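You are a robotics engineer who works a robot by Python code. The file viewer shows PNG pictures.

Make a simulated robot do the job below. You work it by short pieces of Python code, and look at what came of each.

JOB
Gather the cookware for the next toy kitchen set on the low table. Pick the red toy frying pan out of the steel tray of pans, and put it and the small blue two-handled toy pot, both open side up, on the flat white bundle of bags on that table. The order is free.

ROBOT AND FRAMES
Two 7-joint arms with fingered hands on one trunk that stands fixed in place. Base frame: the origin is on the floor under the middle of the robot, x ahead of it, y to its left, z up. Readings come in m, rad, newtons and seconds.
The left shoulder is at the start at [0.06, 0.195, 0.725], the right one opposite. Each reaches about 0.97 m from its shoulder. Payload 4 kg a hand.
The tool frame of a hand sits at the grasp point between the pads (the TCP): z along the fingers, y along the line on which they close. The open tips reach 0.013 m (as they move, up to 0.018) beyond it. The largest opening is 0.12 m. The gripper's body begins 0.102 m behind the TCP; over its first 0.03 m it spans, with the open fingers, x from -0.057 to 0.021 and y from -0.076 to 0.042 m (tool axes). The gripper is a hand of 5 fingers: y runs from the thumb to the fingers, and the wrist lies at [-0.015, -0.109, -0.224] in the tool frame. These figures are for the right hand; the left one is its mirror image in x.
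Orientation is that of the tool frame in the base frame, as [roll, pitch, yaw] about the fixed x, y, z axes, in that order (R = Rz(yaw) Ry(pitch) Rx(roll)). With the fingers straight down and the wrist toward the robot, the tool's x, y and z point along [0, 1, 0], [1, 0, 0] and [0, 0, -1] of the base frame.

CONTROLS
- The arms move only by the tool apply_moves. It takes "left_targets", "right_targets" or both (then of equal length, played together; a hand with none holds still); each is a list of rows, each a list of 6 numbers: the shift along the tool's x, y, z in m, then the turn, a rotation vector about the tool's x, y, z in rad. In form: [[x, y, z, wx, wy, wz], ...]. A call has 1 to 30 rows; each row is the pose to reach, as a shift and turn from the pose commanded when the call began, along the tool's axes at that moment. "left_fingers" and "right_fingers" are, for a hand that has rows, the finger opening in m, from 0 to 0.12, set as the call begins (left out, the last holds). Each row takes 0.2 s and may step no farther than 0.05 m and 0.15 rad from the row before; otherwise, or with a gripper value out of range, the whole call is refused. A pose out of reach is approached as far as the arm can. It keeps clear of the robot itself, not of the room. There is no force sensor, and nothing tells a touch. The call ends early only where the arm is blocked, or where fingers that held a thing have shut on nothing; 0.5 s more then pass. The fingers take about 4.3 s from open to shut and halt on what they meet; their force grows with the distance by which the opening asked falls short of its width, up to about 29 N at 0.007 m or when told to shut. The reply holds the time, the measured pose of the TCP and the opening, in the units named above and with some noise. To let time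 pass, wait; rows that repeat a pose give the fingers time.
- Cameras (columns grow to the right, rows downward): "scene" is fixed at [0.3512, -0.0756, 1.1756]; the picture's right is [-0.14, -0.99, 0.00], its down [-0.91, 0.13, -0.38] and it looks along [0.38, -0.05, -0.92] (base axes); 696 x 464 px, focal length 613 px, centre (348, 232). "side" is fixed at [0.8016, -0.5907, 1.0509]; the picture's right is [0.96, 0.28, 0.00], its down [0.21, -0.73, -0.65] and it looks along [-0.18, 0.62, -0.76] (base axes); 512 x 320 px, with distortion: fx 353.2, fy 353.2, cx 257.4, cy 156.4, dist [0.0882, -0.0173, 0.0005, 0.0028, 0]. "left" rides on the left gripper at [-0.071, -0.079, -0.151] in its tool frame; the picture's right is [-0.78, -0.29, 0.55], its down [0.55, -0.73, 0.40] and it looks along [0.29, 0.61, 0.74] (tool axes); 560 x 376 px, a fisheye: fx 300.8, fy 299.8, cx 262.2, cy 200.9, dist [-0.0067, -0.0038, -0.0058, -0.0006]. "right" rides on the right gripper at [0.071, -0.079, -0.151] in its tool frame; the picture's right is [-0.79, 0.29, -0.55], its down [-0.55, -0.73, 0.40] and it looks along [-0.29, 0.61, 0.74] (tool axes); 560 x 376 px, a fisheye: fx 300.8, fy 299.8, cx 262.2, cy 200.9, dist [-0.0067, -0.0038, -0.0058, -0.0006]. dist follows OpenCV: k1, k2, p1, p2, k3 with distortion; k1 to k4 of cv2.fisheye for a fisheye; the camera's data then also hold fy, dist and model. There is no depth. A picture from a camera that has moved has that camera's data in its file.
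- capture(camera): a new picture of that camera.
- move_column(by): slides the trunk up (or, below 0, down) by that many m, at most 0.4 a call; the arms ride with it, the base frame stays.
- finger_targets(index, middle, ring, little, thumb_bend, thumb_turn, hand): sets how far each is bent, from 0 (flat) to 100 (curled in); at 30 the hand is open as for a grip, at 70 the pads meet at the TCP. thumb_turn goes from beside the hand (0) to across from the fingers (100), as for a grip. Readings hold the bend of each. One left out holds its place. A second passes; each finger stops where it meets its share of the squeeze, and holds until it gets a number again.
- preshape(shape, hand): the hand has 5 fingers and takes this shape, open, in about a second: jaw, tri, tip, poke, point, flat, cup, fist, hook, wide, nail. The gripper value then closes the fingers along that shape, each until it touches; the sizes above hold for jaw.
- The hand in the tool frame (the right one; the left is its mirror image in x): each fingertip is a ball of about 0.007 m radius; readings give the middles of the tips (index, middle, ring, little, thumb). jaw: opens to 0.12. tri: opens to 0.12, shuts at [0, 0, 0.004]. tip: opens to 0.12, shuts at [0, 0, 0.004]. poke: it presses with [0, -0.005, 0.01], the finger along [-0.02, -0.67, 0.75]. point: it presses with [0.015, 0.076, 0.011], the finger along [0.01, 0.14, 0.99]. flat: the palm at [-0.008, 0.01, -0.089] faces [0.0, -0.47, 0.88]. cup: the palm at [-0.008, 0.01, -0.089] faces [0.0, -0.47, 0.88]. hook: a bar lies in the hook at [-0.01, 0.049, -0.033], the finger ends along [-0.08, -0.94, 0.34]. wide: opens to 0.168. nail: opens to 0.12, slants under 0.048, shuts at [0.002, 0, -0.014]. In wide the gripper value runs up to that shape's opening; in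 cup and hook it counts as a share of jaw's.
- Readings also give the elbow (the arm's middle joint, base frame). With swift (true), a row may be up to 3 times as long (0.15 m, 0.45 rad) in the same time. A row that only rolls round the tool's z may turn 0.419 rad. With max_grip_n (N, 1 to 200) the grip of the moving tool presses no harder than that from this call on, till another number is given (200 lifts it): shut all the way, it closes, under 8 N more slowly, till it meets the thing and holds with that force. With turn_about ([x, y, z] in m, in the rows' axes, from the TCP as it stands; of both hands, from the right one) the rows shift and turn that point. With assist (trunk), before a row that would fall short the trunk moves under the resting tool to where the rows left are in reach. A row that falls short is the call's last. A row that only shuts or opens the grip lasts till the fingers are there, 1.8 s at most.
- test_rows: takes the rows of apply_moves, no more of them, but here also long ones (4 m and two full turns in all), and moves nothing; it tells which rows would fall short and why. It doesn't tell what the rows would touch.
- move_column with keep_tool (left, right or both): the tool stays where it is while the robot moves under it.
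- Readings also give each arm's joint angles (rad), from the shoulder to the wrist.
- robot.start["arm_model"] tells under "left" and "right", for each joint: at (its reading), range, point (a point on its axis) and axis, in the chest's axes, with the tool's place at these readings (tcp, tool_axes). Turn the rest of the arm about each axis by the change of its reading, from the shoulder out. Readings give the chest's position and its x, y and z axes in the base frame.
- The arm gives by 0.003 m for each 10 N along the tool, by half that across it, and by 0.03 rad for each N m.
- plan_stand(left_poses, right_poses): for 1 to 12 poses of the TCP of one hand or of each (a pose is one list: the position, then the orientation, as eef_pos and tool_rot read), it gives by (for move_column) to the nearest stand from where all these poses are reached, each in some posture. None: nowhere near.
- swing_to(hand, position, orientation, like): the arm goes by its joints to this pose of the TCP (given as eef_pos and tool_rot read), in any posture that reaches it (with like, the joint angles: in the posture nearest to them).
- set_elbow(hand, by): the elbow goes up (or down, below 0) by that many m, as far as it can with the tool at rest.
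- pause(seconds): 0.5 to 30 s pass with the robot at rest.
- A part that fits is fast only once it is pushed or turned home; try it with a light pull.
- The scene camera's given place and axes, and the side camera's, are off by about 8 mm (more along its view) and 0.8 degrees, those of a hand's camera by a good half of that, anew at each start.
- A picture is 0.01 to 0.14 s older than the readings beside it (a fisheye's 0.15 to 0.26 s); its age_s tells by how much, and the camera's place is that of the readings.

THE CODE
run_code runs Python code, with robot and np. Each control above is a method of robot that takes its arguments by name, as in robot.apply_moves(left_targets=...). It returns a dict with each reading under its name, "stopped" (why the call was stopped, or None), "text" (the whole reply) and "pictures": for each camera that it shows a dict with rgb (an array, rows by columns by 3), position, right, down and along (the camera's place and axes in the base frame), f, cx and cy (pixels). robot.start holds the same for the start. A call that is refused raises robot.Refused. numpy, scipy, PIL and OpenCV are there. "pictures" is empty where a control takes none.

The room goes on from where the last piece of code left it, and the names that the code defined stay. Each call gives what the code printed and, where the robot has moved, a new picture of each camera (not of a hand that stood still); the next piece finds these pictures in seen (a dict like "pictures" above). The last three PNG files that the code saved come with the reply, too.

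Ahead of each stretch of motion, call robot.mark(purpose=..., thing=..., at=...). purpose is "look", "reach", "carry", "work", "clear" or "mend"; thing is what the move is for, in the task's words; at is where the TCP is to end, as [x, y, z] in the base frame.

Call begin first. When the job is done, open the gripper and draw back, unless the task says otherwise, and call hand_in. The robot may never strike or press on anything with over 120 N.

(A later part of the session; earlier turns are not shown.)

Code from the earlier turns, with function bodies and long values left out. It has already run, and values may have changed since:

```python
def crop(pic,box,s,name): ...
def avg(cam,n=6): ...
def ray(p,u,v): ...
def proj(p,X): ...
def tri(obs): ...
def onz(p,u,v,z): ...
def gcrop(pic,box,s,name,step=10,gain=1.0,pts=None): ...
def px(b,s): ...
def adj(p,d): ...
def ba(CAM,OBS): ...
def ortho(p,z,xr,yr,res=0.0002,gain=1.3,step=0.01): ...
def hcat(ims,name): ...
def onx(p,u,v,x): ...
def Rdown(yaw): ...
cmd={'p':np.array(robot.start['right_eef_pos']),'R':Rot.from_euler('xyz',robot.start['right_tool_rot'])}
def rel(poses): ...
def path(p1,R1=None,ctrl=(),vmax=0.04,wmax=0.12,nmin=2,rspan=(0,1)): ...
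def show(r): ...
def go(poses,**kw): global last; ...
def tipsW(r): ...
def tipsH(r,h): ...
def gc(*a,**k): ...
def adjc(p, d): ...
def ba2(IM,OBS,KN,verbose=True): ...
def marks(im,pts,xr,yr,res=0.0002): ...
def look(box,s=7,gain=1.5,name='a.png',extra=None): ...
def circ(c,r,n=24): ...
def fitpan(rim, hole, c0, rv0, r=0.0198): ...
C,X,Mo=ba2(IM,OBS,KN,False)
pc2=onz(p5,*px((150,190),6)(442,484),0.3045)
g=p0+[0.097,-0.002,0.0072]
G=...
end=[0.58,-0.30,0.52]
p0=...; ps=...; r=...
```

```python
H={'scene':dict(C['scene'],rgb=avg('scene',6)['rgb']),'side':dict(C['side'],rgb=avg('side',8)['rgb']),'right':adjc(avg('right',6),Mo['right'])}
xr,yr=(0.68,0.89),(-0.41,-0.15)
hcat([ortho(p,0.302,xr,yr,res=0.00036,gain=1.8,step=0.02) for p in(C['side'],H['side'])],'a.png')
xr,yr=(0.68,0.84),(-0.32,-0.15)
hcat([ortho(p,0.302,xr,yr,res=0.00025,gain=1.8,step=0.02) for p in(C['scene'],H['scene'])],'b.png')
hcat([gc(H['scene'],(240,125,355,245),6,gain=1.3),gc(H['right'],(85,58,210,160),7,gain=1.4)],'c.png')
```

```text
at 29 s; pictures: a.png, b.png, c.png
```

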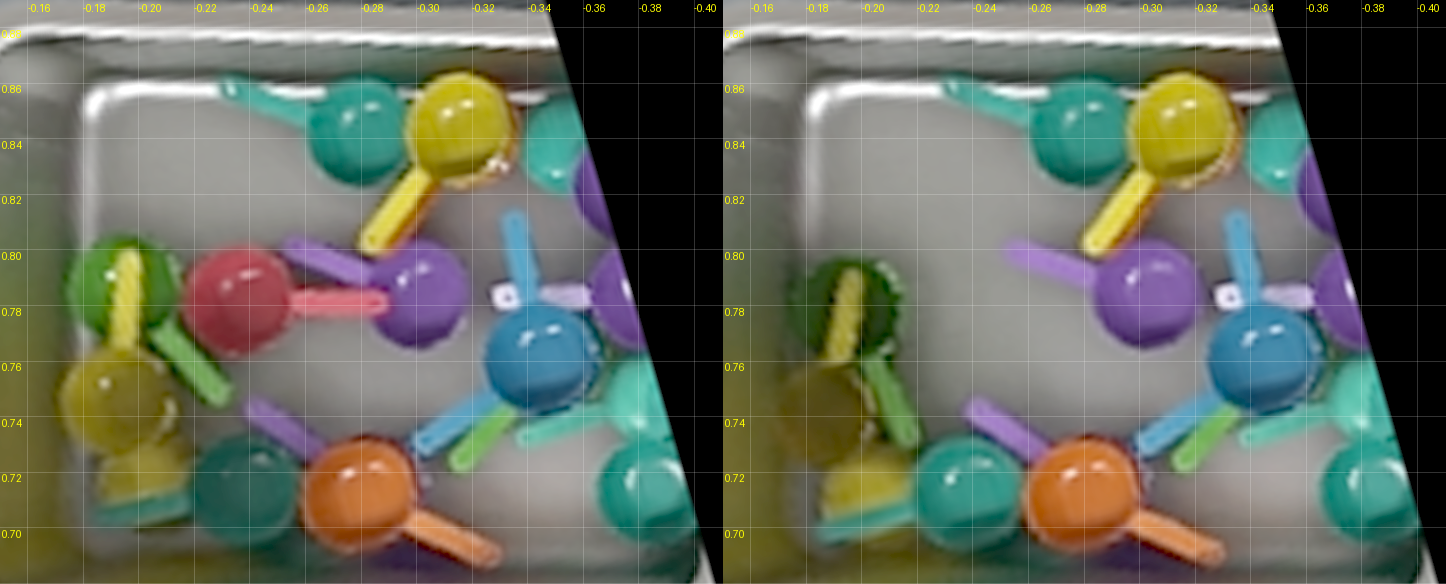

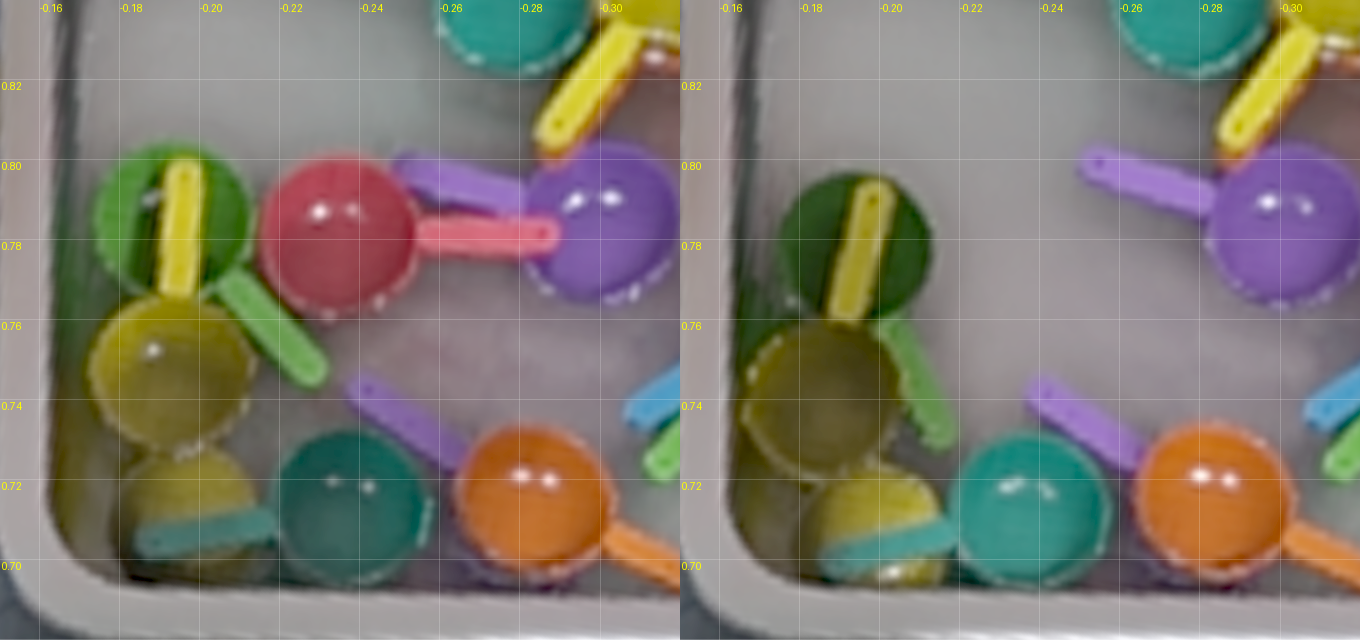

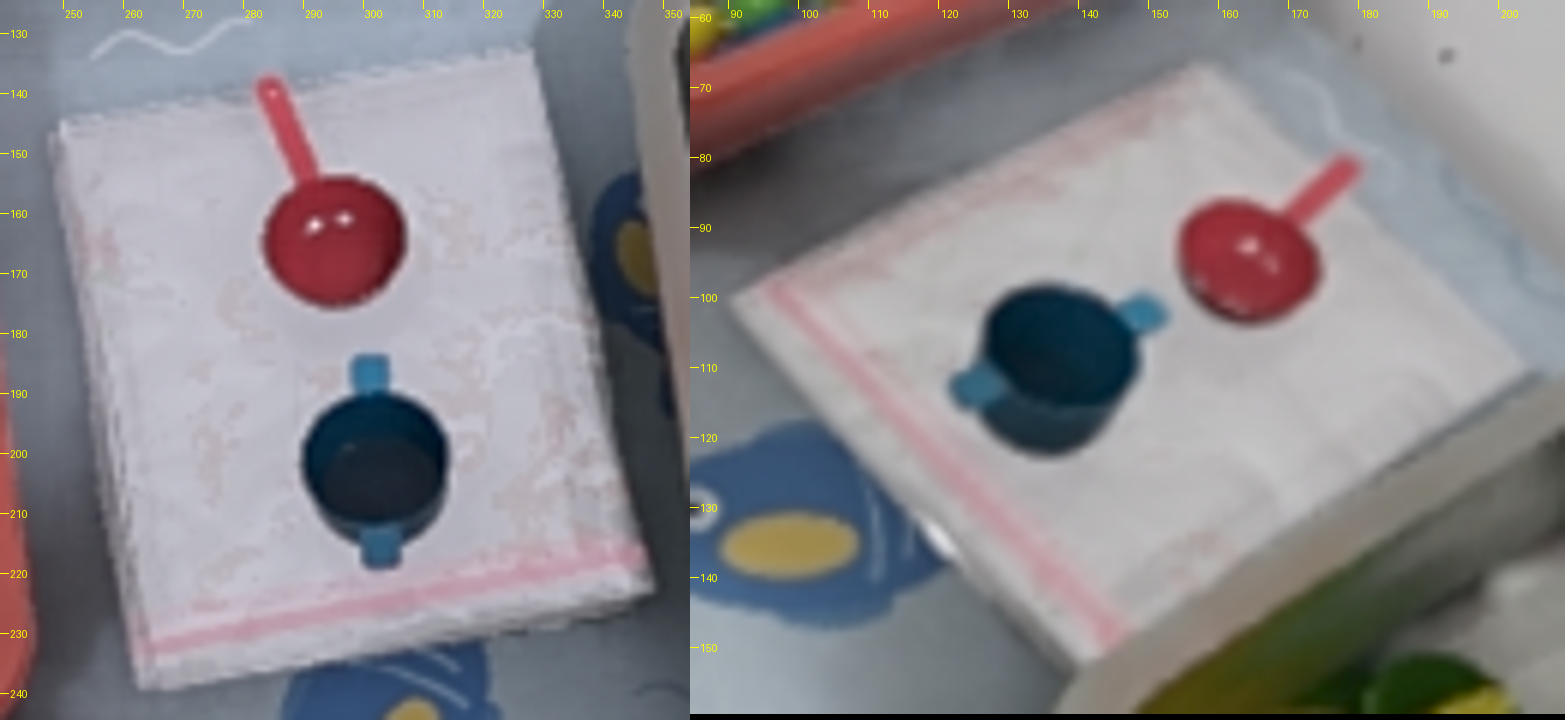

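Request:
hand_in()

```text
Handed in.
```

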